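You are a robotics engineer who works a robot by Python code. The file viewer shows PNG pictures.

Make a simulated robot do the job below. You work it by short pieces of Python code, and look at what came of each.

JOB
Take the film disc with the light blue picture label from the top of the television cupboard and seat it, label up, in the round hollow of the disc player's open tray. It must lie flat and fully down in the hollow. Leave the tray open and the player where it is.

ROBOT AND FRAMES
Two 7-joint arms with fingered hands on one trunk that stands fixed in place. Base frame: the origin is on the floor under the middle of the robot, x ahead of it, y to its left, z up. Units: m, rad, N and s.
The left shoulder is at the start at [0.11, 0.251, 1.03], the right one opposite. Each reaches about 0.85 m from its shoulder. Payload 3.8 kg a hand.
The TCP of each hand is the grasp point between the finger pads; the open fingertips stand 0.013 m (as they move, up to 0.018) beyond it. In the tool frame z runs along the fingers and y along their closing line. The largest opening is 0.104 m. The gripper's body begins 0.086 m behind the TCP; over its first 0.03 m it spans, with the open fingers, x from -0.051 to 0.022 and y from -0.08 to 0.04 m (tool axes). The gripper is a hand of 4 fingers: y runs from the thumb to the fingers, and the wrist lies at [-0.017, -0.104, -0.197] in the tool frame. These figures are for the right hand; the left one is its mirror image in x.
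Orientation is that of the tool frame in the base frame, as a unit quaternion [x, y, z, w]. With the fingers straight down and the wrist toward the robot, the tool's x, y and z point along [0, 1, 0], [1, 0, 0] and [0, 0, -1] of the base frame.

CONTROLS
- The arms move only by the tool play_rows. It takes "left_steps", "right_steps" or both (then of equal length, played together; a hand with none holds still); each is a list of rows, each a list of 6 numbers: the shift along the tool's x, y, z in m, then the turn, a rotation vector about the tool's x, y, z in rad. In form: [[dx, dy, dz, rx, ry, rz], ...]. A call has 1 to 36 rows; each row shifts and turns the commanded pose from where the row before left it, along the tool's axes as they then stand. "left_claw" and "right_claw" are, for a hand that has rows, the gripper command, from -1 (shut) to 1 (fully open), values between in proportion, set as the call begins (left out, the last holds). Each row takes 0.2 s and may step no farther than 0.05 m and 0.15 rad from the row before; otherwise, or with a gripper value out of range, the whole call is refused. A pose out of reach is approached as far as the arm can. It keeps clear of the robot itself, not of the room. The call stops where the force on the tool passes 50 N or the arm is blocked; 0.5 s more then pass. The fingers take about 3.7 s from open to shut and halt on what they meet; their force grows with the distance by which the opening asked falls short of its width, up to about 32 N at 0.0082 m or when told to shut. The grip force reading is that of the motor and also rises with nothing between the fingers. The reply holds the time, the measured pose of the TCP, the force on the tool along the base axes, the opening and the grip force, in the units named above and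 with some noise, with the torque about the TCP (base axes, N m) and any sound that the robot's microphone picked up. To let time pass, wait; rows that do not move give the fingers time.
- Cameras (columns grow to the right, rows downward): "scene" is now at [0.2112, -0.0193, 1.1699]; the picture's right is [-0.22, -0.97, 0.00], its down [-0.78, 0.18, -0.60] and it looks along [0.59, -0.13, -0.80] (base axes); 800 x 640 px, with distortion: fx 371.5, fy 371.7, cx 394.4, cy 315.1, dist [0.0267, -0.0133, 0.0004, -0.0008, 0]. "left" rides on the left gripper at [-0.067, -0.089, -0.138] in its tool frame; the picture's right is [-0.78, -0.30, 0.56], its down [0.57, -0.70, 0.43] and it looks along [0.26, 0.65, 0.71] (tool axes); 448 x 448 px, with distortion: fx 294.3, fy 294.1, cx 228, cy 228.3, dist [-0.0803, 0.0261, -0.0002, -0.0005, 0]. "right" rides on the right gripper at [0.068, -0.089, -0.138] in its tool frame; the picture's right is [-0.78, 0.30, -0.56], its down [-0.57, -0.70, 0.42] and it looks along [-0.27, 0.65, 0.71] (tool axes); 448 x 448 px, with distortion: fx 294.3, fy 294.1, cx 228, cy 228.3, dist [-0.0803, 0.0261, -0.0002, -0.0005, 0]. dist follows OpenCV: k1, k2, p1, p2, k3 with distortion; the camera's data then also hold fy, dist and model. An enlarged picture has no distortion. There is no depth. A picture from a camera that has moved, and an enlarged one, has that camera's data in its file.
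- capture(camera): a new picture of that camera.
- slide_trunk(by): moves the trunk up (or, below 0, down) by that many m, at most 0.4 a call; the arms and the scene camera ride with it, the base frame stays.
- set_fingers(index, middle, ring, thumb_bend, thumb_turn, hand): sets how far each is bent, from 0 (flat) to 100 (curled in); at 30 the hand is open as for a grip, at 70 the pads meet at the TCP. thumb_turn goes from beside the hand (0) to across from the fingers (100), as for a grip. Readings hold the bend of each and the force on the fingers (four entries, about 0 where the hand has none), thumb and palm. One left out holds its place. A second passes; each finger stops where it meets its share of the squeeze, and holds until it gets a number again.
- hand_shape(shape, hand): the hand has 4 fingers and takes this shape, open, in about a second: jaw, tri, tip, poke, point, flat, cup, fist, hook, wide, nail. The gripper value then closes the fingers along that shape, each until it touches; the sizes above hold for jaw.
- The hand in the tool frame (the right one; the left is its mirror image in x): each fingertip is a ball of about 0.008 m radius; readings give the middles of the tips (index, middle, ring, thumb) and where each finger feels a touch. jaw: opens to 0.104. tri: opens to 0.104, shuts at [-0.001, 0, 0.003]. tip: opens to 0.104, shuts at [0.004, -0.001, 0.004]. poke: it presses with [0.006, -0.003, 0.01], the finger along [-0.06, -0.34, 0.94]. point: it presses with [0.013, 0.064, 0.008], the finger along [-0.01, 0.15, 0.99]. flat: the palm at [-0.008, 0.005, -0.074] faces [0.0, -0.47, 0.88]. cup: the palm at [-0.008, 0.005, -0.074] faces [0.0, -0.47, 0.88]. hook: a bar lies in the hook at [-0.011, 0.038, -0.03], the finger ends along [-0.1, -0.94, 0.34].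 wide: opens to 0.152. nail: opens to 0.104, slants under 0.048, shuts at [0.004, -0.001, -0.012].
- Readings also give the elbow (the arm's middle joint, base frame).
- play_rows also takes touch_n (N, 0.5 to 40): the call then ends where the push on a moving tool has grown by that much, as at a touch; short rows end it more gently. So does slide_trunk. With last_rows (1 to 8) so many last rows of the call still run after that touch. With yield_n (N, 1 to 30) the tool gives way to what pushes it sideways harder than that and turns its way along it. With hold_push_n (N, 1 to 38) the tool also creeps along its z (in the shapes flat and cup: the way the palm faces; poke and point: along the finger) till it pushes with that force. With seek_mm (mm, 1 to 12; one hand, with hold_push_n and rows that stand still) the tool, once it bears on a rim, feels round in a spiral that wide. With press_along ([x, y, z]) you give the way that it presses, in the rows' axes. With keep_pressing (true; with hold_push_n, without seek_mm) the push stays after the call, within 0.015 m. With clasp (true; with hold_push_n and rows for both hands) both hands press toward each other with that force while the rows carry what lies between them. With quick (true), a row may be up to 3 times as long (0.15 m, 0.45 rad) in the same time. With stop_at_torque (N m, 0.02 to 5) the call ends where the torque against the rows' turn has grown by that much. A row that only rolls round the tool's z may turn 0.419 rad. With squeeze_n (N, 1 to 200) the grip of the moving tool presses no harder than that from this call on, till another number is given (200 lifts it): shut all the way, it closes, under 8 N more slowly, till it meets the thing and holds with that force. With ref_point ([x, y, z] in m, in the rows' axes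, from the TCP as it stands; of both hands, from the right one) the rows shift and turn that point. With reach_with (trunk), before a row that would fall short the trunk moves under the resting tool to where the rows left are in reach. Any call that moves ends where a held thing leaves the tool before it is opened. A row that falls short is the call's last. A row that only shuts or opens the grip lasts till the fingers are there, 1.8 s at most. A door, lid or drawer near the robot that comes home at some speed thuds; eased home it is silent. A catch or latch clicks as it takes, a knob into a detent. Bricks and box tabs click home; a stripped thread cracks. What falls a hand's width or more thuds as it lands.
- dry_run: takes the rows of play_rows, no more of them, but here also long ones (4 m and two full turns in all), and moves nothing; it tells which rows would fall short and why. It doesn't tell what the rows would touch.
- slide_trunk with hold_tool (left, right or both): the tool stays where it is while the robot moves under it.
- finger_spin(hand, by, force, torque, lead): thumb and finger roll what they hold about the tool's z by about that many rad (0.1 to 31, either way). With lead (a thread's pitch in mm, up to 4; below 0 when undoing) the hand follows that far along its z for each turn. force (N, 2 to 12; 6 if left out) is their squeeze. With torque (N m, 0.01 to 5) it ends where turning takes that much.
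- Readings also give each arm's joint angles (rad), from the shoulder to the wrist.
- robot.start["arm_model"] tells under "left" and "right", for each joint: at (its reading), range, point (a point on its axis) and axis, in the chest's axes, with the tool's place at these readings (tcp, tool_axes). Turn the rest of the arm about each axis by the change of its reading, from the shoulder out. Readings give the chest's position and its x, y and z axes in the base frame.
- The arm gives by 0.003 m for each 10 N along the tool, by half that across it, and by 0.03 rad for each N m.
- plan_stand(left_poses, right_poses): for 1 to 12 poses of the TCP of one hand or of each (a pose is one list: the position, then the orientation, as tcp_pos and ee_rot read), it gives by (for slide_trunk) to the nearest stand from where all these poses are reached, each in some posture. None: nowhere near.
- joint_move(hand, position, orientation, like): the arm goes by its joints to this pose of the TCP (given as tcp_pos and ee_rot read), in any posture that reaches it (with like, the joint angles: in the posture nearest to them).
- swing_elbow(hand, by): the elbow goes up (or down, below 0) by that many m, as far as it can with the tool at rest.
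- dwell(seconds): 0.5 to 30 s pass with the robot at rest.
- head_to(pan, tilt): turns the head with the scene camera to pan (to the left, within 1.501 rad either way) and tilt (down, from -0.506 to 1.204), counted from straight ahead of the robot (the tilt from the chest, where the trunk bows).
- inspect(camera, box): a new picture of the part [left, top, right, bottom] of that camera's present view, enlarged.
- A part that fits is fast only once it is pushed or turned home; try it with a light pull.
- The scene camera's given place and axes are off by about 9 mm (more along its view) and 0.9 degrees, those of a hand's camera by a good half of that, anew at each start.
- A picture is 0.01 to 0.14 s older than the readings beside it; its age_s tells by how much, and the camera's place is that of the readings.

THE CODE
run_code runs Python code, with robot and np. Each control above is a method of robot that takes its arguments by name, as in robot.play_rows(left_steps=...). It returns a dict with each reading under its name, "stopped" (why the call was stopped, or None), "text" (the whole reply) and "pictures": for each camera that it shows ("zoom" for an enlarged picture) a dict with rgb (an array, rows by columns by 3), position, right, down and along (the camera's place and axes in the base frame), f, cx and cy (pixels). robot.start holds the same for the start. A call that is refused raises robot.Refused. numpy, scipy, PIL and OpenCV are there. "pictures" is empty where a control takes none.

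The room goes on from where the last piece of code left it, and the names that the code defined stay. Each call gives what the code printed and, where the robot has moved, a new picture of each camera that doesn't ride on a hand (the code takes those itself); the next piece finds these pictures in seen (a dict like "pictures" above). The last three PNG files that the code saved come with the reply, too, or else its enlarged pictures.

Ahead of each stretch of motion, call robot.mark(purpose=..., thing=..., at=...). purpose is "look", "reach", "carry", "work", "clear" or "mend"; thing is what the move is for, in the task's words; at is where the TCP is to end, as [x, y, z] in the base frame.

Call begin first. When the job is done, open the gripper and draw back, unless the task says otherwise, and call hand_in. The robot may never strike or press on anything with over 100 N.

Request:
begin()

```text
The code runs in /workdir/runs/start0.
time: 0.0
left_tcp_pos: [0.4848, 0.079, 1.0631]
left_ee_rot: [0.707, 0.708, 0.0, -0.001]
left_ft_force: [0.1, 0.6, -0.2]
left_torque: [-0.03, 0.0, 0.0]
left_finger_gap: 0.1036
left_grip_force: 0.2
left_shape: jaw
left_bend: [30.0, 30.0, 30.0, 30.0, 98.0]
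left_finger forces: [0.0, 0.0, 0.0, 0.1, 0.1, 0.0]
left_fingertips: [[-0.0119, 0.0595, 0.0033], [0.0113, 0.0602, 0.0042], [0.0346, 0.0596, -0.0002], [-0.0001, -0.0609, 0.001]]
left_joint angles: [2.084, 0.431, -1.061, 2.007, 1.382, -2.016, 1.443]
left_elbow: [0.3979, 0.3621, 1.1239]
right_tcp_pos: [0.4952, -0.3352, 0.9668]
right_ee_rot: [0.707, 0.707, 0.0, -0.001]
right_ft_force: [-0.2, -0.1, -0.7]
right_torque: [0.01, 0.02, -0.01]
right_finger_gap: 0.1036
right_grip_force: 0.0
right_shape: jaw
right_bend: [30.0, 30.0, 30.0, 30.0, 98.0]
right_finger forces: [0.0, 0.1, 0.1, 0.1, 0.0, 0.0]
right_fingertips: [[0.0111, 0.0592, 0.0033], [-0.0115, 0.06, 0.0041], [-0.0348, 0.0594, 0.0002], [-0.0001, -0.0597, 0.0017]]
right_joint angles: [1.253, 1.122, -0.372, 2.243, 1.251, -1.847, 0.791]
right_elbow: [0.2507, -0.5364, 0.9723]
trunk travel left (down, up): [-0.185, 0.571]
chest position: [0.0948, -0.0009, 1.0341]
chest axes: [[0.9698, -0.0002, -0.244], [0.0004, 1.0, 0.0009], [0.244, -0.0009, 0.9698]]
head pan, tilt: [-0.223, 0.918]
at 0 s; pictures: scene
```

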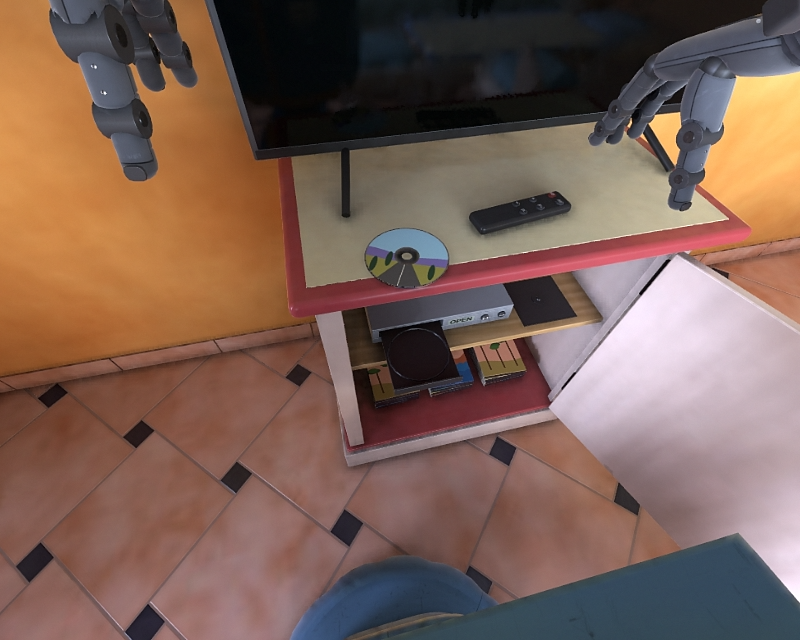

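```python
from PIL import Image
import json
print(robot.start.keys())
p=robot.start['pictures']['scene']
print({k:v for k,v in p.items() if k!='rgb'})
print(robot.start['arm_model'])
def save(p,n): Image.fromarray(np.asarray(p['rgb']).astype(np.uint8)).save(n)
z1=robot.inspect(camera='scene',box=[340,210,480,322]); 
print(z1['text'])
z2=robot.inspect(camera='scene',box=[340,280,540,440])
z3=robot.inspect(camera='scene',box=[250,130,650,500])
for i,z in enumerate((z1,z2,z3)):
    q=z['pictures']['zoom']; print({k:v for k,v in q.items() if k!='rgb'}, q['rgb'].shape); save(q,f'z{i}.png')
```

```text
dict_keys(['stopped', 'text', 'time', 'left_tcp_pos', 'left_ee_rot', 'left_ft_force', 'left_torque', 'left_finger_gap', 'left_grip_force', 'left_shape', 'left_bend', 'left_finger forces', 'left_fingertips', 'left_joint angles', 'left_elbow', 'right_tcp_pos', 'right_ee_rot', 'right_ft_force', 'right_torque', 'right_finger_gap', 'right_grip_force', 'right_shape', 'right_bend', 'right_finger forces', 'right_fingertips', 'right_joint angles', 'right_elbow', 'trunk travel left (down, up)', 'chest position', 'chest axes', 'head pan, tilt', 'pictures', 'arm_model'])
{'position': array([ 0.2112, -0.0193,  1.1699]), 'right': array([-2.221e-01, -9.750e-01,  1.000e-04]), 'down': array([-0.7769,  0.1769, -0.6043]), 'along': array([ 0.5892, -0.1343, -0.7968]), 'f': 371.5, 'cx': 394.4, 'cy': 315.1, 'fy': 371.7, 'dist': array([ 0.0267, -0.0133,  0.0004, -0.0008,  0.    ]), 'model': 'radial', 'age_s': 0.022}
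{'left': {'at': [2.08392, 0.43162, -1.06116, 2.00748, 1.38213, -2.01586, 1.44409], 'range': [[-1.15192, 2.96706], [-0.40143, 2.56563], [-2.56563, 2.56563], [0.03491, 2.51327], [-2.86234, 2.86234], [-2.00713, 2.00713], [-3.00197, 3.00197]], 'point': [[0.0155, 0.1825, 0.0], [0.0155, 0.2515, 0.0], [0.0919, 0.292, 0.0434], [0.2723, 0.363, 0.1626], [0.2691, 0.2791, 0.2163], [0.2155, 0.098, 0.2889], [0.2584, 0.0979, 0.2545]], 'axis': [[-0.0002, -1.0, 0.0008], [-0.4946, 0.0008, 0.8691], [-0.7895, -0.4185, -0.4489], [0.609, -0.4439, -0.6574], [0.2652, 0.895, -0.3586], [-0.6201, -0.1265, -0.7743], [-0.7806, 0.0007, 0.625]], 'slides': [False, False, False, False, False, False, False], 'tcp': [0.3652, 0.081, 0.1243], 'tool_axes': [[0.0004, 1.0, -0.0006], [0.969, -0.0003, 0.2472], [0.2472, -0.0007, -0.969]]}, 'right': {'at': [1.25367, 1.12207, -0.37106, 2.24257, 1.25158, -1.84691, 0.78994], 'range': [[-1.15192, 2.96706], [-0.40143, 2.56563], [-2.56563, 2.56563], [0.03491, 2.51327], [-2.86234, 2.86234], [-2.00713, 2.00713], [-3.00197, 3.00197]], 'point': [[0.0154, -0.1807, 0.0003], [0.0154, -0.2498, 0.0004], [0.0553, -0.3369, -0.0125], [0.1661, -0.5356, -0.0192], [0.2067, -0.4884, 0.0587], [0.2494, -0.3499, 0.1999], [0.2923, -0.35, 0.1655]], 'axis': [[-0.0002, -1.0, 0.0008], [-0.3077, -0.0007, -0.9515], [0.4126, -0.9012, -0.1328], [-0.6874, -0.4036, 0.6037], [0.211, 0.6845, 0.6979], [0.4442, -0.7031, 0.5553], [0.7802, -0.0012, -0.6255]], 'slides': [False, False, False, False, False, False, False], 'tcp': [0.3991, -0.3334, 0.0352], 'tool_axes': [[0.0002, 1.0, -0.0016], [0.9691, 0.0002, 0.2467], [0.2467, -0.0016, -0.9691]]}}
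5.72 times; it has an f, cx and cy of its own
{'position': array([ 0.2112, -0.0193,  1.1699]), 'right': array([-2.221e-01, -9.750e-01,  1.000e-04]), 'down': array([-0.7769,  0.1769, -0.6043]), 'along': array([ 0.5892, -0.1343, -0.7968]), 'f': 2124.9, 'cx': 310.9, 'cy': 600.2, 'age_s': 0.022} (640, 800, 3)
{'position': array([ 0.2112, -0.0193,  1.1699]), 'right': array([-2.221e-01, -9.750e-01,  1.000e-04]), 'down': array([-0.7769,  0.1769, -0.6043]), 'along': array([ 0.5892, -0.1343, -0.7968]), 'f': 1489.4, 'cx': 217.8, 'cy': 140.8, 'age_s': 0.022} (640, 800, 3)
{'position': array([ 0.2112, -0.0193,  1.1699]), 'right': array([-2.221e-01, -9.750e-01,  1.000e-04]), 'down': array([-0.7769,  0.1769, -0.6043]), 'along': array([ 0.5892, -0.1343, -0.7968]), 'f': 646.8, 'cx': 304.2, 'cy': 320.2, 'age_s': 0.022} (640, 800, 3)
at 0 s; pictures: z0.png, z1.png, z2.png
```

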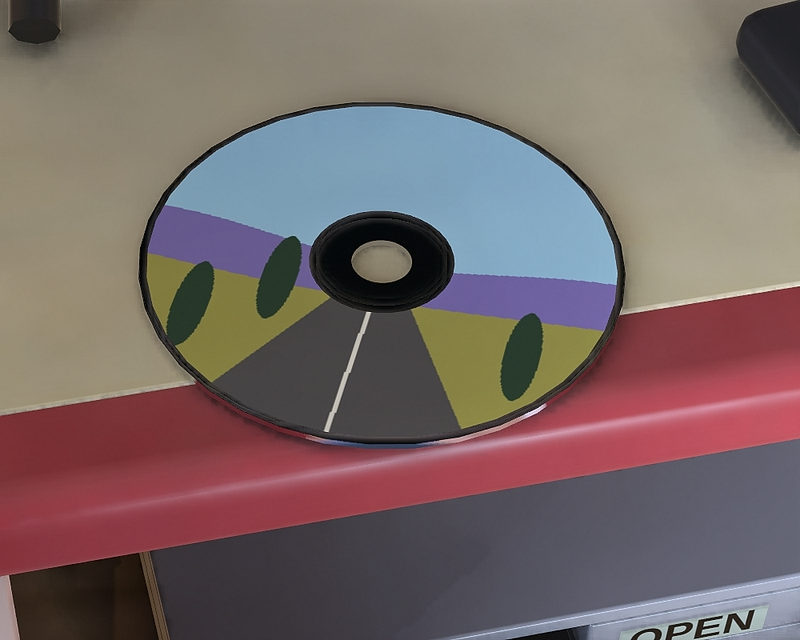

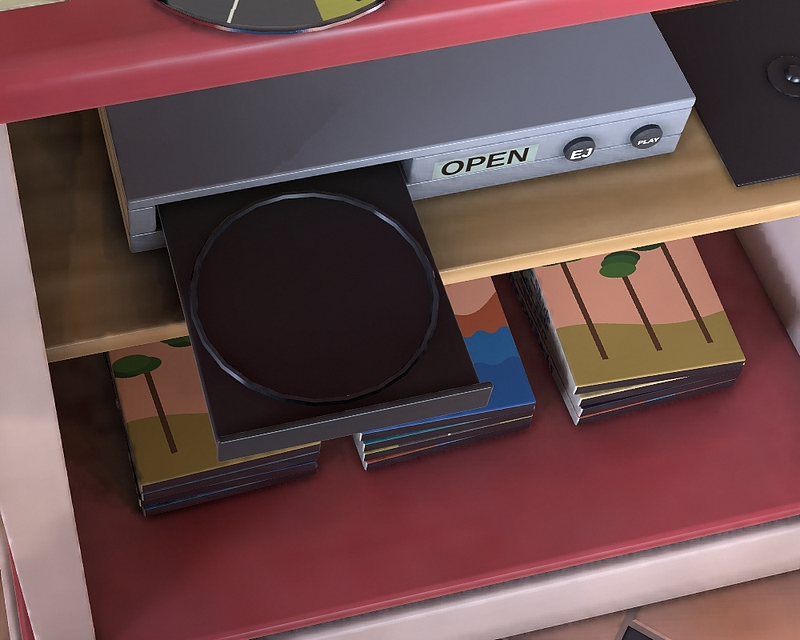

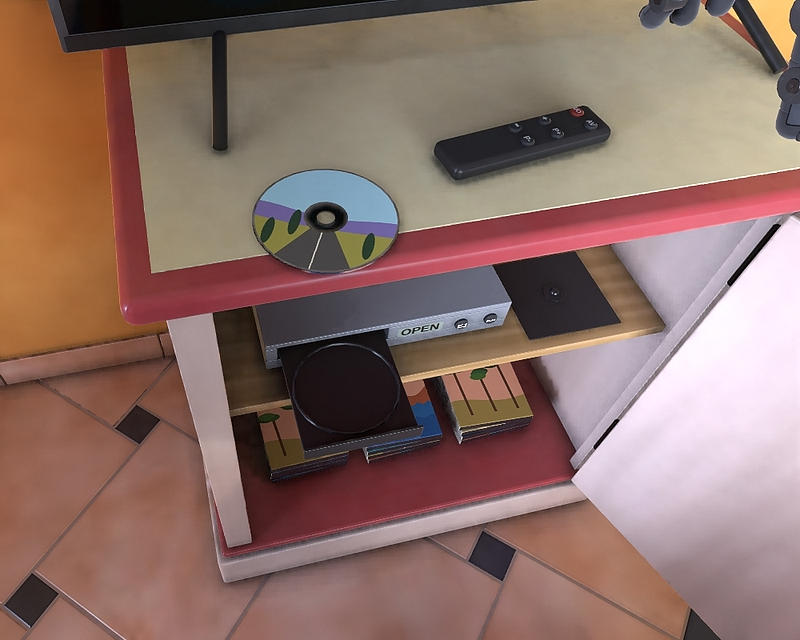

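```python
L0=robot.capture(camera='left')['pictures']['left']; R0=robot.capture(camera='right')['pictures']['right']
S0=robot.capture(camera='scene')['pictures']['scene']
for q in (L0,R0): print({k:v for k,v in q.items() if k!='rgb'})
Image.fromarray(L0['rgb']).resize((896,896),Image.LANCZOS).save('l.png');Image.fromarray(R0['rgb']).resize((896,896),Image.LANCZOS).save('r.png')
Z1,Z2,Z3=[z['pictures']['zoom'] for z in (z1,z2,z3)]
```

```text
{'position': array([0.3949, 0.0113, 1.1993]), 'right': array([-0.2966, -0.775 , -0.558 ]), 'down': array([-0.7019,  0.5732, -0.4231]), 'along': array([ 0.6477,  0.2662, -0.7139]), 'f': 294.3, 'cx': 228.0, 'cy': 228.3, 'fy': 294.1, 'dist': array([-0.0803,  0.0261, -0.0002, -0.0005,  0.    ]), 'model': 'radial', 'age_s': 0.044}
{'position': array([ 0.406 , -0.2675,  1.1037]), 'right': array([ 0.2957, -0.776 ,  0.5572]), 'down': array([-0.7028, -0.5718, -0.4233]), 'along': array([ 0.647 , -0.2664, -0.7144]), 'f': 294.3, 'cx': 228.0, 'cy': 228.3, 'fy': 294.1, 'dist': array([-0.0803,  0.0261, -0.0002, -0.0005,  0.    ]), 'model': 'radial', 'age_s': 0.05}
at 0 s; pictures: l.png, r.png
```

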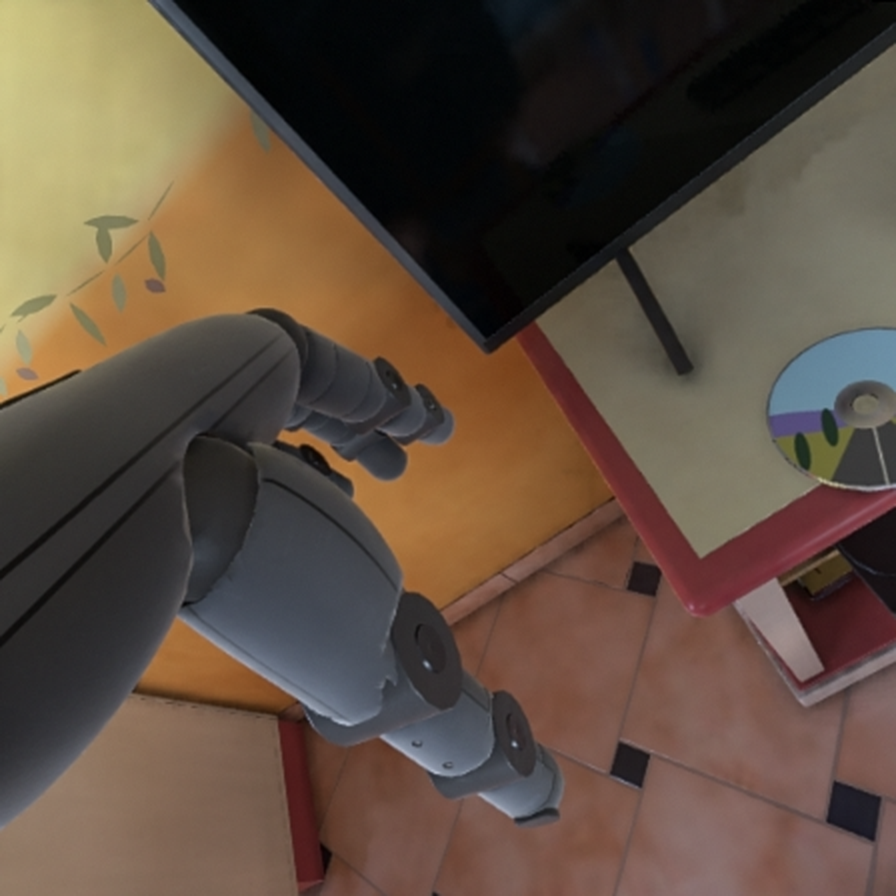

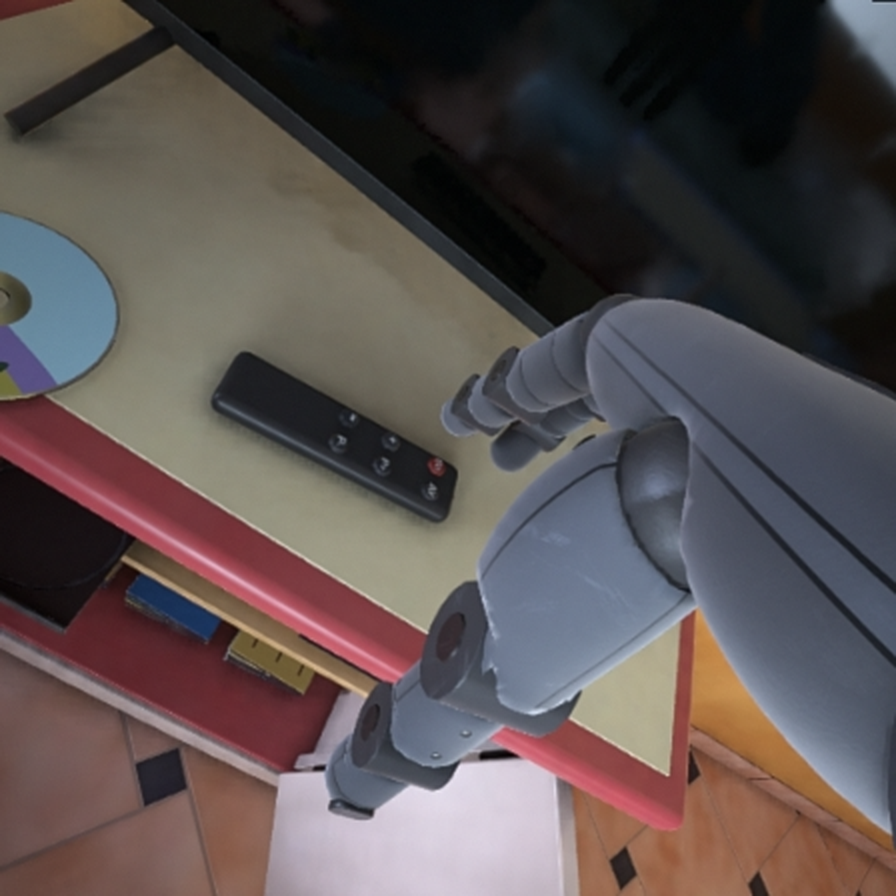

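```python
import cv2
from scipy.spatial.transform import Rotation as Rot
from scipy.optimize import least_squares
np.set_printoptions(precision=4,suppress=True)
def camR(p): return np.array([p['right'],p['down'],p['along']]).T
def Kof(p): return np.array([[p['f'],0,p['cx']],[0,p.get('fy',p['f']),p['cy']],[0,0,1.]])
def ray(p,uv):
    uv=np.atleast_2d(np.array(uv,float))
    n=cv2.undistortPoints(uv.reshape(-1,1,2),Kof(p),np.array(p.get('dist',np.zeros(5)),float)).reshape(-1,2)
    d=np.c_[n,np.ones(len(n))]@camR(p).T
    d/=np.linalg.norm(d,axis=1)[:,None]
    return d if len(d)>1 else d[0]
def proj(p,X):
    X=np.atleast_2d(np.array(X,float)); c=(X-p['position'])@camR(p)
    uv,_=cv2.projectPoints(c.reshape(-1,1,3),np.zeros(3),np.zeros(3),Kof(p),np.array(p.get('dist',np.zeros(5)),float))
    return uv.reshape(-1,2)
def onz(p,uv,z):
    d=np.atleast_2d(ray(p,uv)); t=(z-p['position'][2])/d[:,2]
    r=p['position']+d*t[:,None]
    return r if len(r)>1 else r[0]
def tri(obs):
    A=np.zeros((3,3));b=np.zeros(3)
    for p,uv in obs:
        d=ray(p,uv);M=np.eye(3)-np.outer(d,d);A+=M;b+=M@p['position']
    X=np.linalg.solve(A,b)
    return X,[round(float(np.linalg.norm(np.cross(X-p['position'],ray(p,uv)))),4) for p,uv in obs]
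h=lambda u,v:((u+.5)/2-.5,(v+.5)/2-.5)
print('disc',tri([(Z1,(381,261)),(L0,h(866,404))]))
print('disc',tri([(Z1,(381,261)),(L0,h(866,404)),(R0,h(-3,297))]))
print('TVfoot',tri([(Z3,(220,148)),(L0,h(685,370)),(R0,h(13,125))]))
print('mat corner L',tri([(Z3,(151,272)),(L0,h(701,558))]))
print('mat corner R',tri([(S0,(728,219)),(R0,h(669,773))]))
print('red btn',tri([(Z3,(577,111)),(R0,h(437,466))]))
print('tray FR',tri([(Z2,(492,383)),(R0,h(65,629))]))
print('TV corner',tri([(Z3,(66,51)),(L0,h(489,351))]))
print('plinth',tri([(Z3,(224,582)),(L0,h(806,707))]))
```

```text
disc (array([ 0.5784, -0.1184,  0.8046]), [0.0024, 0.0024])
disc (array([ 0.5772, -0.1177,  0.8065]), [0.0026, 0.0024, 0.0004])
TVfoot (array([ 0.6741, -0.0465,  0.8138]), [0.0034, 0.0034, 0.0018])
mat corner L (array([0.5487, 0.0236, 0.8069]), [0.0026, 0.0026])
mat corner R (array([ 0.5616, -0.6384,  0.7893]), [0.0007, 0.0007])
red btn (array([ 0.6362, -0.3604,  0.8297]), [0.0018, 0.0018])
tray FR (array([ 0.5131, -0.223 ,  0.53  ]), [0.0003, 0.0003])
TV corner (array([0.787 , 0.0707, 0.8539]), [0.0024, 0.0024])
plinth (array([0.5388, 0.0465, 0.0399]), [0.0027, 0.0027])
at 0 s; pictures: none, as the robot has not moved
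```

```python
from scipy.ndimage import map_coordinates, gaussian_filter
def fitcirc(P):
    A=np.c_[2*P[:,:2],np.ones(len(P))];b=(P[:,:2]**2).sum(1)
    s=np.linalg.lstsq(A,b,rcond=None)[0];r=np.sqrt(s[2]+s[0]**2+s[1]**2)
    return s[:2],r,np.std(np.linalg.norm(P[:,:2]-s[:2],axis=1))
dpts=[(139,262),(165,190),(222,139),(300,109),(381,101),(470,117),(545,156),(602,212),(625,280),(607,345),(550,401),(470,433),(385,443),(305,434),(220,397),(160,333)]
for z in (0.79,0.80,0.807): print(z,fitcirc(onz(Z1,dpts,z)), onz(Z1,(381,261),z))
tp=[(189,290),(205,243),(250,205),(310,191),(370,204),(418,243),(440,300),(425,350),(385,388),(320,404),(255,391),(207,348)]
for z in (0.51,0.52,0.53,0.54): print(z,fitcirc(onz(Z2,tp,z)))
za=robot.inspect(camera='scene',box=[360,300,494,407])['pictures']['zoom']; save(za,'za.png')
zb=robot.inspect(camera='right',box=[0,200,130,330])['pictures']['zoom']; 
zc=robot.inspect(camera='left',box=[318,150,448,320])['pictures']['zoom']; 
def gam(p,n,g=0.5): Image.fromarray((255*(p['rgb']/255.)**g).astype(np.uint8)).save(n)
gam(za,'za.png');gam(zb,'zb.png');gam(zc,'zc.png',0.7)
```

```text
0.79 (array([ 0.5941, -0.1247]), np.float64(0.06182488509955432), np.float64(0.000762463138498057)) [ 0.5941 -0.1249  0.79  ]
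0.8 (array([ 0.584 , -0.1219]), np.float64(0.06019748617616509), np.float64(0.0007423930374583509)) [ 0.584  -0.1221  0.8   ]
0.807 (array([ 0.5769, -0.12  ]), np.float64(0.05905830692979433), np.float64(0.0007283439667305582)) [ 0.577  -0.1202  0.807 ]
0.51 (array([ 0.5923, -0.1571]), np.float64(0.06416039026886065), np.float64(0.0003399804979366635))
0.52 (array([ 0.5865, -0.155 ]), np.float64(0.06318811582926458), np.float64(0.0003348284976648545))
0.53 (array([ 0.5807, -0.1529]), np.float64(0.06221584138967088), np.float64(0.00032967649739305794))
0.54 (array([ 0.5749, -0.1508]), np.float64(0.06124356695007581), np.float64(0.0003245244971212381))
at 0 s; pictures: za.png, zb.png, zc.png
```

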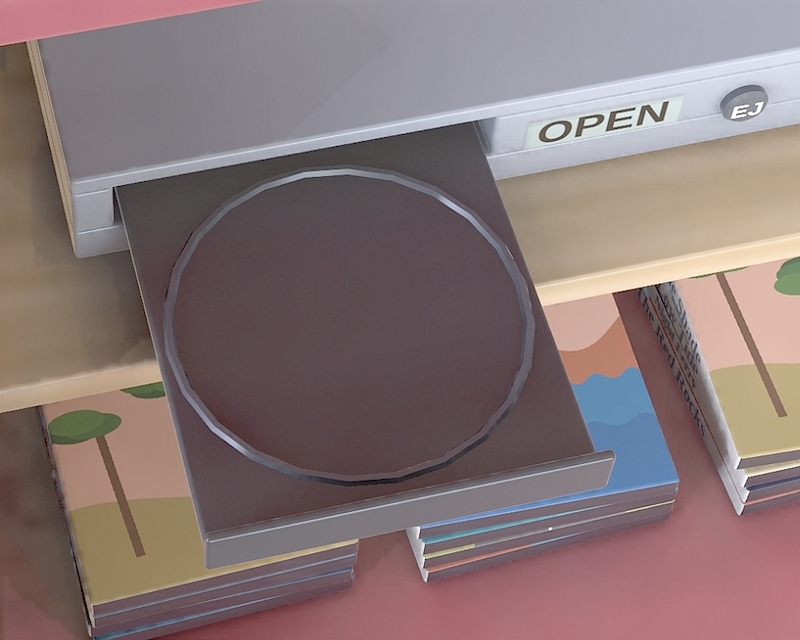

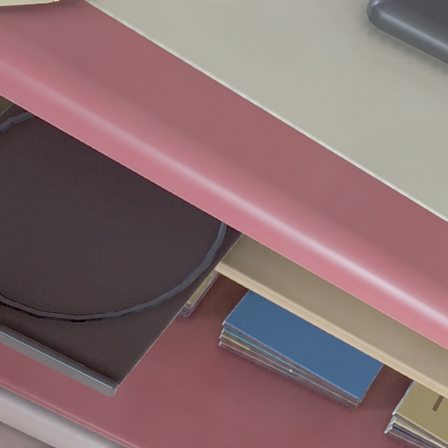

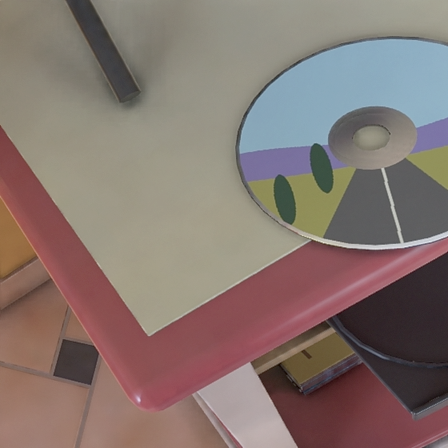

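```python
def crop(p,c,r=20,s=8,g=0.7):
    u,v=c; M=np.array([[1/s,0,u-r],[0,1/s,v-r]])
    im=cv2.warpAffine(p['rgb'],M,(2*r*s,2*r*s),flags=cv2.INTER_CUBIC|cv2.WARP_INVERSE_MAP)
    im=(255*(im/255.)**g).astype(np.uint8).copy()
    k=r*s
    for a,b in (((k-14,k),(k-4,k)),((k+4,k),(k+14,k)),((k,k-14),(k,k-4)),((k,k+4),(k,k+14))): cv2.line(im,a,b,(0,255,0),1)
    return im
def sheet(items,n,cols=6,**kw):
    ims=[]
    for name,p,c in items:
        im=crop(p,c,**kw); cv2.putText(im,name,(3,14),0,0.45,(255,255,0),1); ims.append(im)
    while len(ims)%cols: ims.append(np.zeros_like(ims[0]))
    Image.fromarray(np.vstack([np.hstack(ims[i:i+cols]) for i in range(0,len(ims),cols)])).save(n)
def darkc(p,c,r=14):
    u,v=int(round(c[0])),int(round(c[1])); u0,v0=max(u-r,0),max(v-r,0)
    a=p['rgb'][v0:v+r+1,u0:u+r+1,0].astype(float)
    lo=a[v-v0,u-u0]; hi=np.percentile(a,80); m=(a<lo+0.35*(hi-lo)).astype(np.uint8)
    m=cv2.morphologyEx(m,cv2.MORPH_OPEN,np.ones((3,3),np.uint8))
    n,lab=cv2.connectedComponents(m); yy,xx=np.nonzero(lab==lab[v-v0,u-u0]); return (xx.mean()+u0,yy.mean()+v0)
for nm,p,cs in (('S',S0,[(298,375),(236,477),(138,433),(52,396),(347,527),(503,451),(35,561)]),('L',L0,[h(644,578),h(631,764),h(853,809)]),('R',R0,[h(161,776),h(624,866)])):
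    for c in cs:
        cc=darkc(p,c,22); print(nm,np.round(cc,1),onz(p,cc,0))
items=[('matL S',Z3,(151,272)),('matL L',zc,(148,335)),('matR S',S0,(728,219)),('matR R',R0,h(669,773)),('hole S',Z1,(381,261)),('hole L',zc,(371,137)),
('red S',Z3,(577,111)),('red R',R0,h(437,466)),('lipR S',za,(613,455)),('lipR R',zb,(113,390)),('lipL S',za,(204,542)),('lipL L',zc,(413,415)),
('TV S',Z3,(66,51)),('TV L',L0,h(489,351)),('P- S',Z3,(528,139)),('P- R',R0,h(339,442)),('AV S',Z3,(591,125)),('AV R',R0,h(431,490))]
sheet(items,'s.png',r=14,s=7)
zd=robot.inspect(camera='scene',box=[580,90,740,218])['pictures']['zoom']; gam(zd,'zd.png',0.7)
ze=robot.inspect(camera='scene',box=[70,50,240,186])['pictures']['zoom']; gam(ze,'ze.png',0.7)
```

```text
S [298.1 374.6] [0.8958 0.1717 0.    ]
S [235.9 476.8] [0.5964 0.3724 0.    ]
S [138.2 433.6] [0.7989 0.6745 0.    ]
S [ 52.3 394.9] [1.0039 0.9767 0.    ]
S [346.3 527.4] [0.3936 0.0739 0.    ]
S [502.4 450.7] [ 0.4908 -0.425   0.    ]
S [ 34.4 561.6] [0.4993 0.876  0.    ]
L [321.8 289. ] [0.8899 0.1775 0.    ]
L [314.7 381.7] [0.5907 0.3773 0.    ]
L [426.6 404.8] [0.3877 0.0785 0.    ]
R [ 80.2 387.8] [ 0.4915 -0.4306  0.    ]
R [311.2 433.5] [ 0.6932 -1.4392  0.    ]
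at 0 s; pictures: s.png, zd.png, ze.png
```

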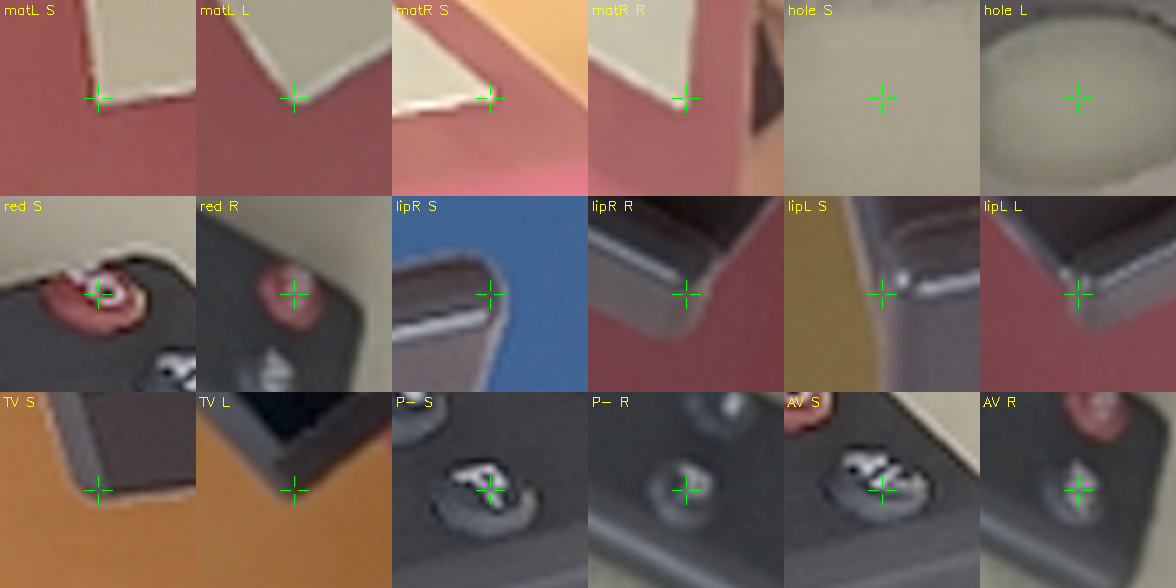

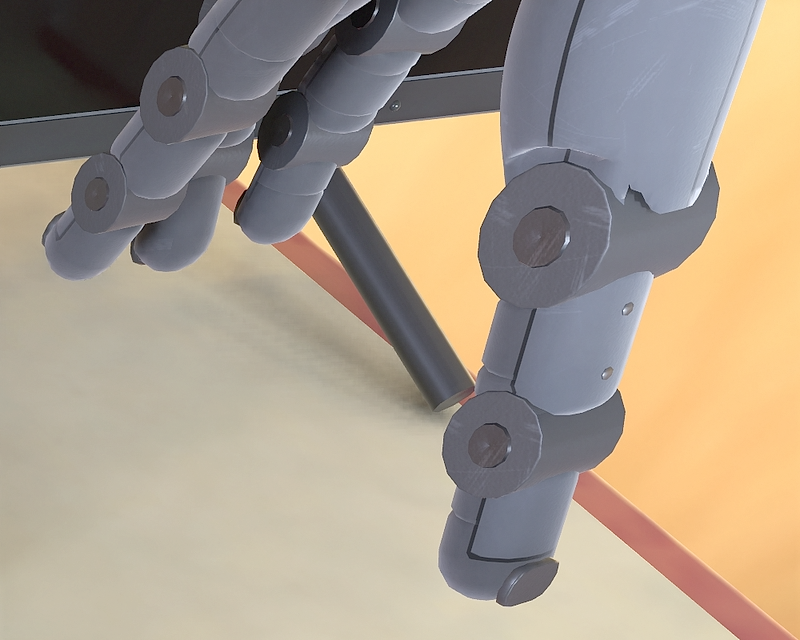

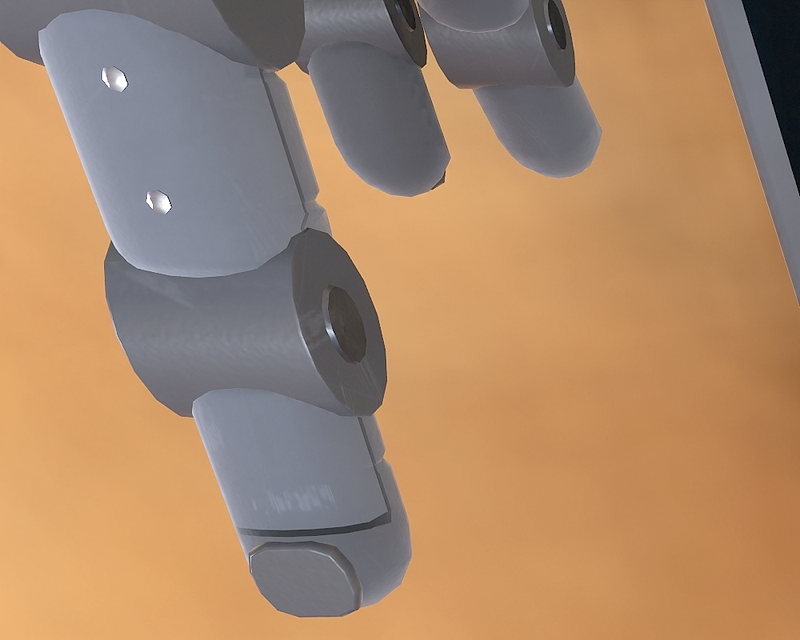

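```python
st=robot.start
def tips(r,hand='right'):
    return np.array(r[hand+'_tcp_pos'])+Rot.from_quat(r[hand+'_ee_rot']).apply(np.array(r[hand+'_fingertips']))
print(proj(zd,tips(st)),proj(ze,tips(st,'left')))
def corr(p,o):
    q=dict(p);R=camR(p);R2=R@Rot.from_rotvec(o[3:]).as_matrix()
    q['position']=p['position']+R@o[:3];q['right'],q['down'],q['along']=R2.T
    return q
OB={ # name: (list of (cam,pic,uv), zconstraint)
't1':([('s',S0,(298.1,374.6)),('l',L0,(321.8,289.))],0),
't2':([('s',S0,(235.9,476.8)),('l',L0,(314.7,381.7))],0),
't3':([('s',S0,(346.3,527.4)),('l',L0,(426.6,404.8))],0),
't4':([('s',S0,(502.4,450.7)),('r',R0,(80.2,387.8))],0),
'matL':([('s',Z3,(151,273)),('l',zc,(148,335.5))],'top'),
'matR':([('s',S0,(728.8,219.2)),('r',R0,(334.2,388))],'top'),
'hole':([('s',Z1,(381,261)),('l',zc,(371.5,137.5))],'disc'),
'red':([('s',Z3,(577,111)),('r',R0,h(437,466))],None),
'P':([('s',Z3,(527.5,139)),('r',R0,h(339,442))],None),
'AV':([('s',Z3,(590.5,123.5)),('r',R0,h(431,489))],None),
'lipR':([('s',za,(613,458)),('r',zb,(114,389))],'lip'),
'lipL':([('s',za,(207,542)),('l',zc,(413,414.5))],'lip'),
}
KN=[('s',zd,uv,X) for uv,X in zip([(78,247),(174,236),(273,208),(490,553)],tips(st))]+[('s',ze,(327,535),tips(st,'left')[3]),('s',ze,(553,130),tips(st,'left')[0])]
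def BA(OB,KN,extra=None):
    names=list(OB); X0=np.array([tri([(p,uv) for c,p,uv in OB[n][0]])[0] for n in names])
    def res(x):
        O=dict(s=x[:6],l=x[6:12],r=x[12:18]);zt,zl=x[18:20];X=x[20:].reshape(-1,3);r=[]
        r+=list(O['s']/[.005,.005,.008,.009,.009,.009])+list(O['l']/[.003,.003,.005,.005,.005,.005])+list(O['r']/[.003,.003,.005,.005,.005,.005])
        for n,Xi in zip(names,X):
            for c,p,uv in OB[n][0]: r+=list((proj(corr(p,O[c]),Xi)[0]-uv)/p['f']/0.0012)
            zc_=OB[n][1]
            if zc_ is not None: r.append((Xi[2]-{0:0,'top':zt,'disc':zt+.0015,'lip':zl}[zc_])/0.0005)
        for c,p,uv,Xk in KN:
            d=np.linalg.norm(Xk-p['position']); r+=list((proj(corr(p,O[c]),Xk)[0]-uv)/p['f']*d/0.0015)
        if extra: r+=extra(O,zt,zl)
        return np.array(r)
    s=least_squares(res,np.r_[np.zeros(18),.8,.53,X0.ravel()],x_scale=0.01)
    sd=np.sqrt(np.diag(np.linalg.inv(s.jac.T@s.jac)))
    print('cost',s.cost,'n',len(s.fun)-len(s.x),'zt,zl',s.x[18:20],sd[18:20])
    for n,Xi,e in zip(names,s.x[20:].reshape(-1,3),sd[20:].reshape(-1,3)): print(n,Xi,e)
    return dict(s=s.x[:6],l=s.x[6:12],r=s.x[12:18]),s.x[18],s.x[19]
O,zt,zl=BA(OB,KN);print(O)
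cs=lambda p:corr(p,O['s']); cr=lambda p:corr(p,O['r']); cl=lambda p:corr(p,O['l'])
print('disc',fitcirc(onz(cs(Z1),dpts,zt+.0015)))
print('ring',fitcirc(onz(cs(Z2),tp,zl-.003)))
print('edge highlight',onz(cs(Z1),[(80,512),(400,455),(780,392)],zt-.003))
print('edge highlight R',onz(cr(zb),[(60,92),(200,175),(420,305)],zt-.003))
for dz in (.01,.02,.03):
  print('edge silhouette',dz,onz(cs(Z1),[(10,574),(400,506),(790,441)],zt-dz)[:,0],onz(cr(zb),[(10,101),(240,234),(440,349)],zt-dz)[:,0],onz(cl(zc),[(200,396),(440,260)],zt-dz)[:,0])
print('door top',onz(cs(S0),[(683,255),(799,320)],0.76))
print('shelf edge',[ (z,onz(cs(za),[(540,285),(795,235)],z)[:,0],onz(cr(zb),[(222,262),(440,388)],z)[:,0]) for z in (.48,.5,.52)])
```

```text
[[ 88.0675 224.2346]
 [177.2982 214.6156]
 [282.255  186.6149]
 [505.8336 533.7354]] [[495.835   98.4468]
 [339.3393 116.6929]
 [156.3417  99.4931]
 [247.0235 506.6901]]
cost 6.9162971541247815 n 31 zt,zl [0.8105 0.5286] [0.0029 0.004 ]
t1 [0.8913 0.1755 0.    ] [0.0043 0.0031 0.0005]
t2 [ 0.5906  0.3761 -0.    ] [0.0041 0.0028 0.0005]
t3 [0.3873 0.0757 0.    ] [0.0036 0.0022 0.0005]
t4 [ 0.4872 -0.4264 -0.    ] [0.0033 0.0024 0.0005]
matL [0.5461 0.0253 0.8105] [0.0031 0.0009 0.0029]
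matR [ 0.5452 -0.6143  0.8105] [0.0028 0.0048 0.0029]
hole [ 0.5737 -0.1164  0.8121] [0.0032 0.0011 0.0029]
red [ 0.6342 -0.3596  0.8331] [0.0037 0.0029 0.0029]
P [ 0.6057 -0.2995  0.8339] [0.0034 0.0023 0.0028]
AV [ 0.6155 -0.3619  0.8338] [0.0035 0.0029 0.0029]
lipR [ 0.5097 -0.2212  0.5287] [0.0027 0.0016 0.004 ]
lipL [ 0.5099 -0.0848  0.5286] [0.0028 0.0012 0.004 ]
{'s': array([-0.0033, -0.0006, -0.0086, -0.0018,  0.001 , -0.0038]), 'l': array([-0.0001,  0.    , -0.0055,  0.0017, -0.001 , -0.0023]), 'r': array([ 0.0011,  0.0008, -0.0042, -0.0017, -0.0018,  0.0057])}
disc (array([ 0.574 , -0.1162]), np.float64(0.05924913758442176), np.float64(0.0006683209919722062))
ring (array([ 0.582 , -0.1518]), np.float64(0.06325532839135316), np.float64(0.0003596379884165779))
edge highlight [[ 0.5151 -0.0323  0.8075]
 [ 0.5159 -0.1067  0.8075]
 [ 0.5155 -0.1989  0.8075]]
edge highlight R [[ 0.518  -0.1819  0.8075]
 [ 0.5176 -0.2243  0.8075]
 [ 0.517  -0.2985  0.8075]]
edge silhouette 0.01 [0.5065 0.5067 0.506 ] [0.5114 0.5109 0.5107] [0.5107 0.5117]
edge silhouette 0.02 [0.5145 0.5147 0.514 ] [0.5149 0.5145 0.5142] [0.5137 0.5147]
edge silhouette 0.03 [0.5224 0.5226 0.5219] [0.5185 0.518  0.5177] [0.5166 0.5177]
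door top [[ 0.5317 -0.5603  0.76  ]
 [ 0.3847 -0.6309  0.76  ]]
shelf edge [(0.48, array([0.6063, 0.6065]), array([0.6041, 0.6018])), (0.5, array([0.5948, 0.595 ]), array([0.5977, 0.5955])), (0.52, array([0.5834, 0.5836]), array([0.5913, 0.5891]))]
at 0 s; pictures: none, as the robot has not moved
```

```python
AM=st['arm_model']
def fk(q,hand='right',r=None):
    r=r or st; m=AM[hand]; Rt=np.eye(3);t=np.zeros(3);pts=[]
    for a,p,q0,qi in zip(m['axis'],m['point'],m['at'],q):
        a=np.array(a)/np.linalg.norm(a);p=np.array(p);pts.append(Rt@p+t)
        Ri=Rot.from_rotvec(a*(qi-q0)).as_matrix(); t=Rt@(p-Ri@p)+t; Rt=Rt@Ri
    C=np.array(r['chest axes']).T;c=np.array(r['chest position'])
    return C@(Rt@np.array(m['tcp'])+t)+c, C@Rt@np.array(m['tool_axes']).T, np.array(pts)@C.T+c
def ik(P,Rm,q0,hand='right',r=None,w=0.003):
    rg=np.array(AM[hand]['range'])
    def f(q):
        p,R_,_=fk(q,hand,r); return np.r_[p-P,0.3*Rot.from_matrix(R_@Rm.T).as_rotvec(),w*(q-q0)]
    s=least_squares(f,np.clip(q0,rg[:,0]+.021,rg[:,1]-.021),bounds=(rg[:,0]+.02,rg[:,1]-.02))
    return s.x,np.linalg.norm(s.fun[:6])
def ori(yaw,pitch,roll=0):
    # fingers on top, thumb under; pitch>0 nose down; yaw>0 to the left
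    B=np.array([[0,1,0],[0,0,1],[1,0,0.]]).T
    return Rot.from_euler('ZYX',[yaw,pitch,roll],degrees=True).as_matrix()@B
print(fk(st['right_joint angles']))
q0=np.array(st['right_joint angles'])
for yaw in (0,25,45,60):
    q=q0.copy()
    for nm,P,pt in (('a',(0.5,-.15,.9),60),('b',(0.5,-.12,.82),30),('pinch',(0.49,-.12,.81),0),('mid',(0.42,-.15,.68),0),('tray',(0.49,-.16,.535),3)):
        q,e=ik(np.array(P),ori(yaw,pt),q); pts=fk(q)[2]
        print(yaw,nm,q.round(2),round(e,4),'elb',pts[3].round(2),'wr',pts[5].round(2))
    print(robot.plan_stand(right_poses=[[.49,-.12,.81,*Rot.from_matrix(ori(yaw,0)).as_quat()],[.49,-.16,.535,*Rot.from_matrix(ori(yaw,3)).as_quat()]])['text'])
```

```text
(array([ 0.4903, -0.3343,  0.97  ]), array([[ 0.0008,  1.    ,  0.0018],
       [ 1.    , -0.0009, -0.0009],
       [-0.0009,  0.0018, -1.    ]]), array([[ 0.1097, -0.1816,  1.0305],
       [ 0.1097, -0.2507,  1.0305],
       [ 0.1452, -0.3378,  1.0082],
       [ 0.251 , -0.5365,  0.9743],
       [ 0.3094, -0.4893,  1.0399],
       [ 0.3854, -0.3508,  1.1664],
       [ 0.4186, -0.3509,  1.1225]]))
0 a [ 1.18  0.59 -0.96  2.49  0.15 -1.91  1.11] 0.033 elb [ 0.35 -0.41  0.88] wr [ 0.34 -0.15  1.02]
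0 b [ 0.93  0.7  -1.56  2.38 -1.01 -1.62  1.48] 0.0001 elb [ 0.28 -0.44  0.82] wr [ 0.28 -0.14  0.83]
0 pinch [ 0.91  0.63 -1.76  1.98 -1.62 -1.74  1.79] 0.0 elb [ 0.28 -0.42  0.81] wr [ 0.29 -0.14  0.71]
0 mid [ 0.69  0.56 -1.86  1.59 -1.76 -1.96  2.04] 0.0 elb [ 0.23 -0.4   0.77] wr [ 0.22 -0.17  0.58]
0 tray [ 0.56  0.07 -1.69  0.39 -1.55 -1.88  2.8 ] 0.0007 elb [ 0.21 -0.24  0.72] wr [ 0.29 -0.18  0.44]
by: -0.1
25 a [ 0.87  0.83 -0.53  2.49  0.61 -1.28  0.69] 0.025 elb [ 0.26 -0.48  0.86] wr [ 0.36 -0.25  1.02]
25 b [-0.02  0.41 -0.31  2.39 -0.08 -0.31  0.37] 0.0001 elb [ 0.06 -0.37  0.73] wr [ 0.31 -0.23  0.83]
25 pinch [-0.09  0.2  -0.26  1.99 -0.06  0.61  0.21] 0.0001 elb [ 0.03 -0.31  0.72] wr [ 0.32 -0.22  0.71]
25 mid [-0.19  0.22 -0.24  1.59 -0.05  1.11  0.17] 0.0 elb [ 0.   -0.31  0.73] wr [ 0.25 -0.25  0.58]
25 tray [ 0.45  0.05 -0.28  0.28 -0.08  1.71  0.17] 0.0015 elb [ 0.2  -0.26  0.72] wr [ 0.31 -0.26  0.44]
by: -0.1
45 a [ 0.74  0.95 -0.36  2.43  1.04 -0.98  0.28] 0.0001 elb [ 0.23 -0.51  0.87] wr [ 0.38 -0.3   1.02]
45 b [ 0.21  0.86 -0.45  2.25  0.75 -0.02 -0.01] 0.0001 elb [ 0.13 -0.49  0.81] wr [ 0.35 -0.29  0.83]
45 pinch [ 0.24  0.72 -0.67  1.89  0.47  0.8   0.1 ] 0.0001 elb [ 0.13 -0.45  0.78] wr [ 0.36 -0.27  0.71]
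45 mid [ 0.13  0.66 -0.77  1.51  0.34  1.24  0.11] 0.0 elb [ 0.1  -0.43  0.76] wr [ 0.29 -0.3   0.58]
45 tray [ 0.58  0.17 -0.88  0.2   0.25  1.79  0.34] 0.0166 elb [ 0.23 -0.28  0.73] wr [ 0.35 -0.31  0.46]
by: -0.1
60 a [ 0.7   0.77 -0.19  2.26  1.41 -1.13 -0.2 ] 0.0001 elb [ 0.24 -0.47  0.83] wr [ 0.42 -0.32  1.02]
60 b [ 0.2   0.31  0.03  2.09  1.72 -0.93 -1.09] 0.0001 elb [ 0.12 -0.35  0.72] wr [ 0.4  -0.32  0.83]
60 pinch [ 0.17 -0.07  0.21  1.75  2.17 -1.27 -1.68] 0.0001 elb [ 0.11 -0.24  0.71] wr [ 0.41 -0.3   0.71]
60 mid [ 0.06 -0.03  0.29  1.39  2.27 -1.62 -1.99] 0.0 elb [ 0.08 -0.25  0.71] wr [ 0.34 -0.33  0.58]
60 tray [ 0.61  0.13  0.2   0.19  2.15 -1.88 -2.54] 0.0346 elb [ 0.25 -0.3   0.74] wr [ 0.38 -0.34  0.48]
by: -0.1
at 0 s; pictures: scene
```

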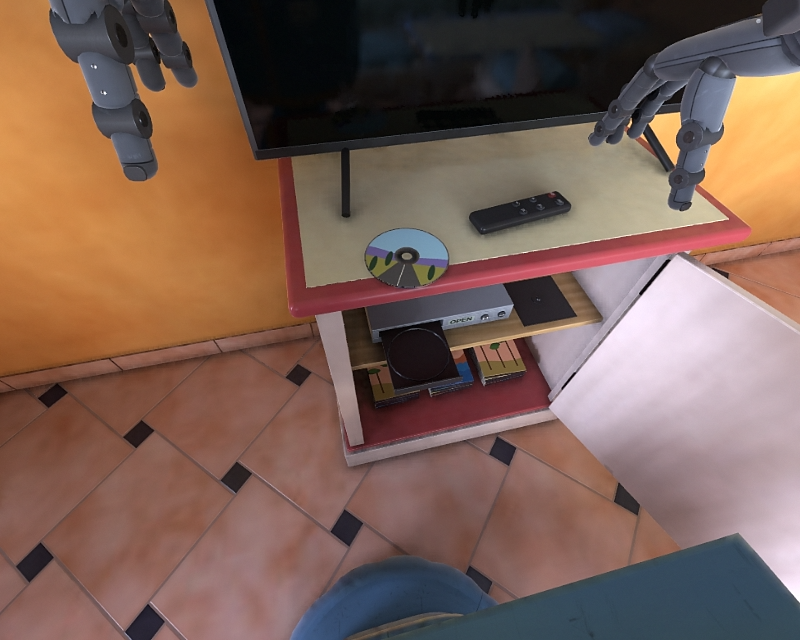

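```python
from scipy.interpolate import PchipInterpolator, CubicSpline
from scipy.spatial.transform import RotationSpline
def pose(r): return np.array(r['right_tcp_pos']),Rot.from_quat(r['right_ee_rot']).as_matrix()
def path(W,n=None,vs=0.022,vr=0.07,ease=True):
    P=np.array([w[0] for w in W]);Rs=Rot.from_matrix(np.array([w[1] for w in W]))
    d=np.maximum(np.linalg.norm(np.diff(P,axis=0),axis=1)/vs,(Rs[:-1].inv()*Rs[1:]).magnitude()/vr)
    t=np.r_[0,np.cumsum(d)]; n=n or int(min(36,max(2,np.ceil(t[-1]*1.2))))
    u=np.linspace(0,1,n+1)
    if ease: u=0.35*u+0.65*(1-np.cos(np.pi*u))/2
    rv=(Rs[0].inv()*Rs).as_rotvec()
    pp=PchipInterpolator(t,P)(u*t[-1]); rr=(Rs[0]*Rot.from_rotvec(PchipInterpolator(t,rv)(u*t[-1]))).as_matrix()
    return list(zip(pp,rr))
def rows(pa):
    return [[*map(float,R0_.T@(p1-p0)),*map(float,Rot.from_matrix(R0_.T@R1).as_rotvec())] for (p0,R0_),(p1,R1) in zip(pa[:-1],pa[1:])]
FT=np.array([0,0.0596,0.0037]); TH=np.array([0,-0.06,0.0015])
def at(pt,X,Rm): return (np.array(X)-Rm@pt,Rm)
D=np.array([0.576,-0.117,0.810])
Rs_=ori(30,45)
W=[pose(st),at(FT,(0.555,-0.225,0.935),ori(27,66)),at(FT,(0.548,-0.140,0.865),ori(31,48)),at(FT,D+[0,0,0.008+0.017],Rs_)]
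pa=path(W); q=q0.copy()
for p,Rm in pa:
    q,e=ik(p,Rm,q); pts=fk(q)[2]
    print(p.round(3),'ft',(p+Rm@FT).round(3),'th',(p+Rm@TH).round(3),q.round(2),round(e,4),pts[3].round(2))
print(robot.dry_run(right_steps=rows(pa))['text'])
```

```text
[ 0.495 -0.335  0.967] ft [ 0.555 -0.335  0.963] th [ 0.435 -0.335  0.965] [ 1.25  1.12 -0.38  2.23  1.24 -1.84  0.78] 0.0 [ 0.25 -0.54  0.97]
[ 0.496 -0.333  0.967] ft [ 0.555 -0.332  0.964] th [ 0.436 -0.335  0.964] [ 1.23  1.12 -0.37  2.23  1.24 -1.81  0.76] 0.0 [ 0.25 -0.54  0.97]
[ 0.496 -0.33   0.966] ft [ 0.556 -0.327  0.964] th [ 0.437 -0.334  0.963] [ 1.21  1.13 -0.35  2.24  1.25 -1.77  0.73] 0.0 [ 0.25 -0.54  0.97]
[ 0.497 -0.326  0.965] ft [ 0.557 -0.32   0.965] th [ 0.438 -0.333  0.96 ] [ 1.18  1.15 -0.33  2.26  1.26 -1.72  0.7 ] 0.0 [ 0.24 -0.54  0.97]
[ 0.498 -0.321  0.963] ft [ 0.557 -0.312  0.964] th [ 0.439 -0.33   0.956] [ 1.13  1.16 -0.3   2.27  1.26 -1.66  0.67] 0.0 [ 0.23 -0.54  0.97]
[ 0.499 -0.315  0.96 ] ft [ 0.557 -0.303  0.963] th [ 0.441 -0.327  0.951] [ 1.08  1.17 -0.27  2.29  1.26 -1.59  0.63] 0.0 [ 0.23 -0.55  0.96]
[ 0.5   -0.307  0.955] ft [ 0.558 -0.292  0.961] th [ 0.443 -0.322  0.944] [ 1.01  1.19 -0.23  2.31  1.26 -1.51  0.59] 0.0 [ 0.22 -0.55  0.96]
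[ 0.501 -0.298  0.949] ft [ 0.558 -0.28   0.958] th [ 0.446 -0.316  0.935] [ 0.93  1.2  -0.19  2.34  1.25 -1.43  0.56] 0.0 [ 0.21 -0.55  0.95]
[ 0.502 -0.288  0.942] ft [ 0.557 -0.267  0.953] th [ 0.448 -0.308  0.925] [ 0.84  1.2  -0.15  2.37  1.23 -1.34  0.53] 0.0 [ 0.2  -0.55  0.95]
[ 0.503 -0.276  0.933] ft [ 0.557 -0.253  0.948] th [ 0.451 -0.299  0.914] [ 0.74  1.2  -0.11  2.4   1.19 -1.25  0.5 ] 0.0 [ 0.19 -0.55  0.94]
[ 0.504 -0.264  0.924] ft [ 0.556 -0.239  0.942] th [ 0.454 -0.288  0.901] [ 0.65  1.17 -0.08  2.43  1.13 -1.17  0.49] 0.0 [ 0.19 -0.55  0.93]
[ 0.505 -0.251  0.914] ft [ 0.555 -0.225  0.935] th [ 0.457 -0.275  0.889] [ 0.57  1.14 -0.06  2.46  1.05 -1.11  0.48] 0.0 [ 0.18 -0.54  0.91]
[ 0.506 -0.236  0.902] ft [ 0.554 -0.21   0.926] th [ 0.459 -0.261  0.873] [ 0.49  1.09 -0.06  2.49  0.94 -1.04  0.48] 0.0 [ 0.18 -0.54  0.89]
[ 0.506 -0.219  0.886] ft [ 0.552 -0.193  0.914] th [ 0.462 -0.243  0.854] [ 0.41  1.01 -0.08  2.49  0.83 -0.96  0.45] 0.0032 [ 0.17 -0.52  0.86]
[ 0.506 -0.201  0.869] ft [ 0.55  -0.176  0.9  ] th [ 0.465 -0.225  0.833] [ 0.33  0.92 -0.11  2.49  0.71 -0.88  0.41] 0.0046 [ 0.16 -0.51  0.84]
[ 0.507 -0.185  0.852] ft [ 0.549 -0.16   0.886] th [ 0.467 -0.209  0.813] [ 0.26  0.84 -0.15  2.49  0.59 -0.81  0.37] 0.0019 [ 0.14 -0.49  0.81]
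[ 0.507 -0.172  0.837] ft [ 0.548 -0.147  0.873] th [ 0.469 -0.195  0.796] [ 0.21  0.77 -0.19  2.48  0.5  -0.74  0.34] 0.0 [ 0.13 -0.47  0.79]
[ 0.509 -0.161  0.825] ft [ 0.548 -0.138  0.862] th [ 0.471 -0.184  0.783] [ 0.19  0.72 -0.22  2.46  0.44 -0.69  0.31] 0.0 [ 0.12 -0.46  0.78]
[ 0.515 -0.154  0.815] ft [ 0.554 -0.13   0.853] th [ 0.478 -0.175  0.772] [ 0.19  0.68 -0.26  2.42  0.4  -0.66  0.29] 0.0 [ 0.12 -0.45  0.77]
[ 0.524 -0.147  0.807] ft [ 0.563 -0.124  0.846] th [ 0.487 -0.169  0.764] [ 0.2   0.64 -0.28  2.38  0.37 -0.63  0.27] 0.0 [ 0.13 -0.44  0.77]
[ 0.531 -0.143  0.8  ] ft [ 0.57  -0.12   0.839] th [ 0.496 -0.164  0.757] [ 0.21  0.61 -0.3   2.34  0.35 -0.61  0.26] 0.0 [ 0.13 -0.43  0.76]
[ 0.537 -0.139  0.795] ft [ 0.576 -0.117  0.835] th [ 0.501 -0.16   0.752] [ 0.22  0.59 -0.32  2.32  0.34 -0.59  0.25] 0.0 [ 0.13 -0.42  0.76]
right hand would fall short: row 14 (row 14: joint 4 at its end (1 is at the shoulder); short by 0.022 m and 0.052 rad; another posture of the arm reaches the last pose; with reach_with the robot looks for a place from which the rows are in reach)
right fingertips at the last pose, as now bent (base frame): [[0.567, -0.106, 0.836], [0.58, -0.125, 0.836], [0.589, -0.148, 0.838], [0.499, -0.159, 0.753]]
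at 0 s; pictures: scene
```

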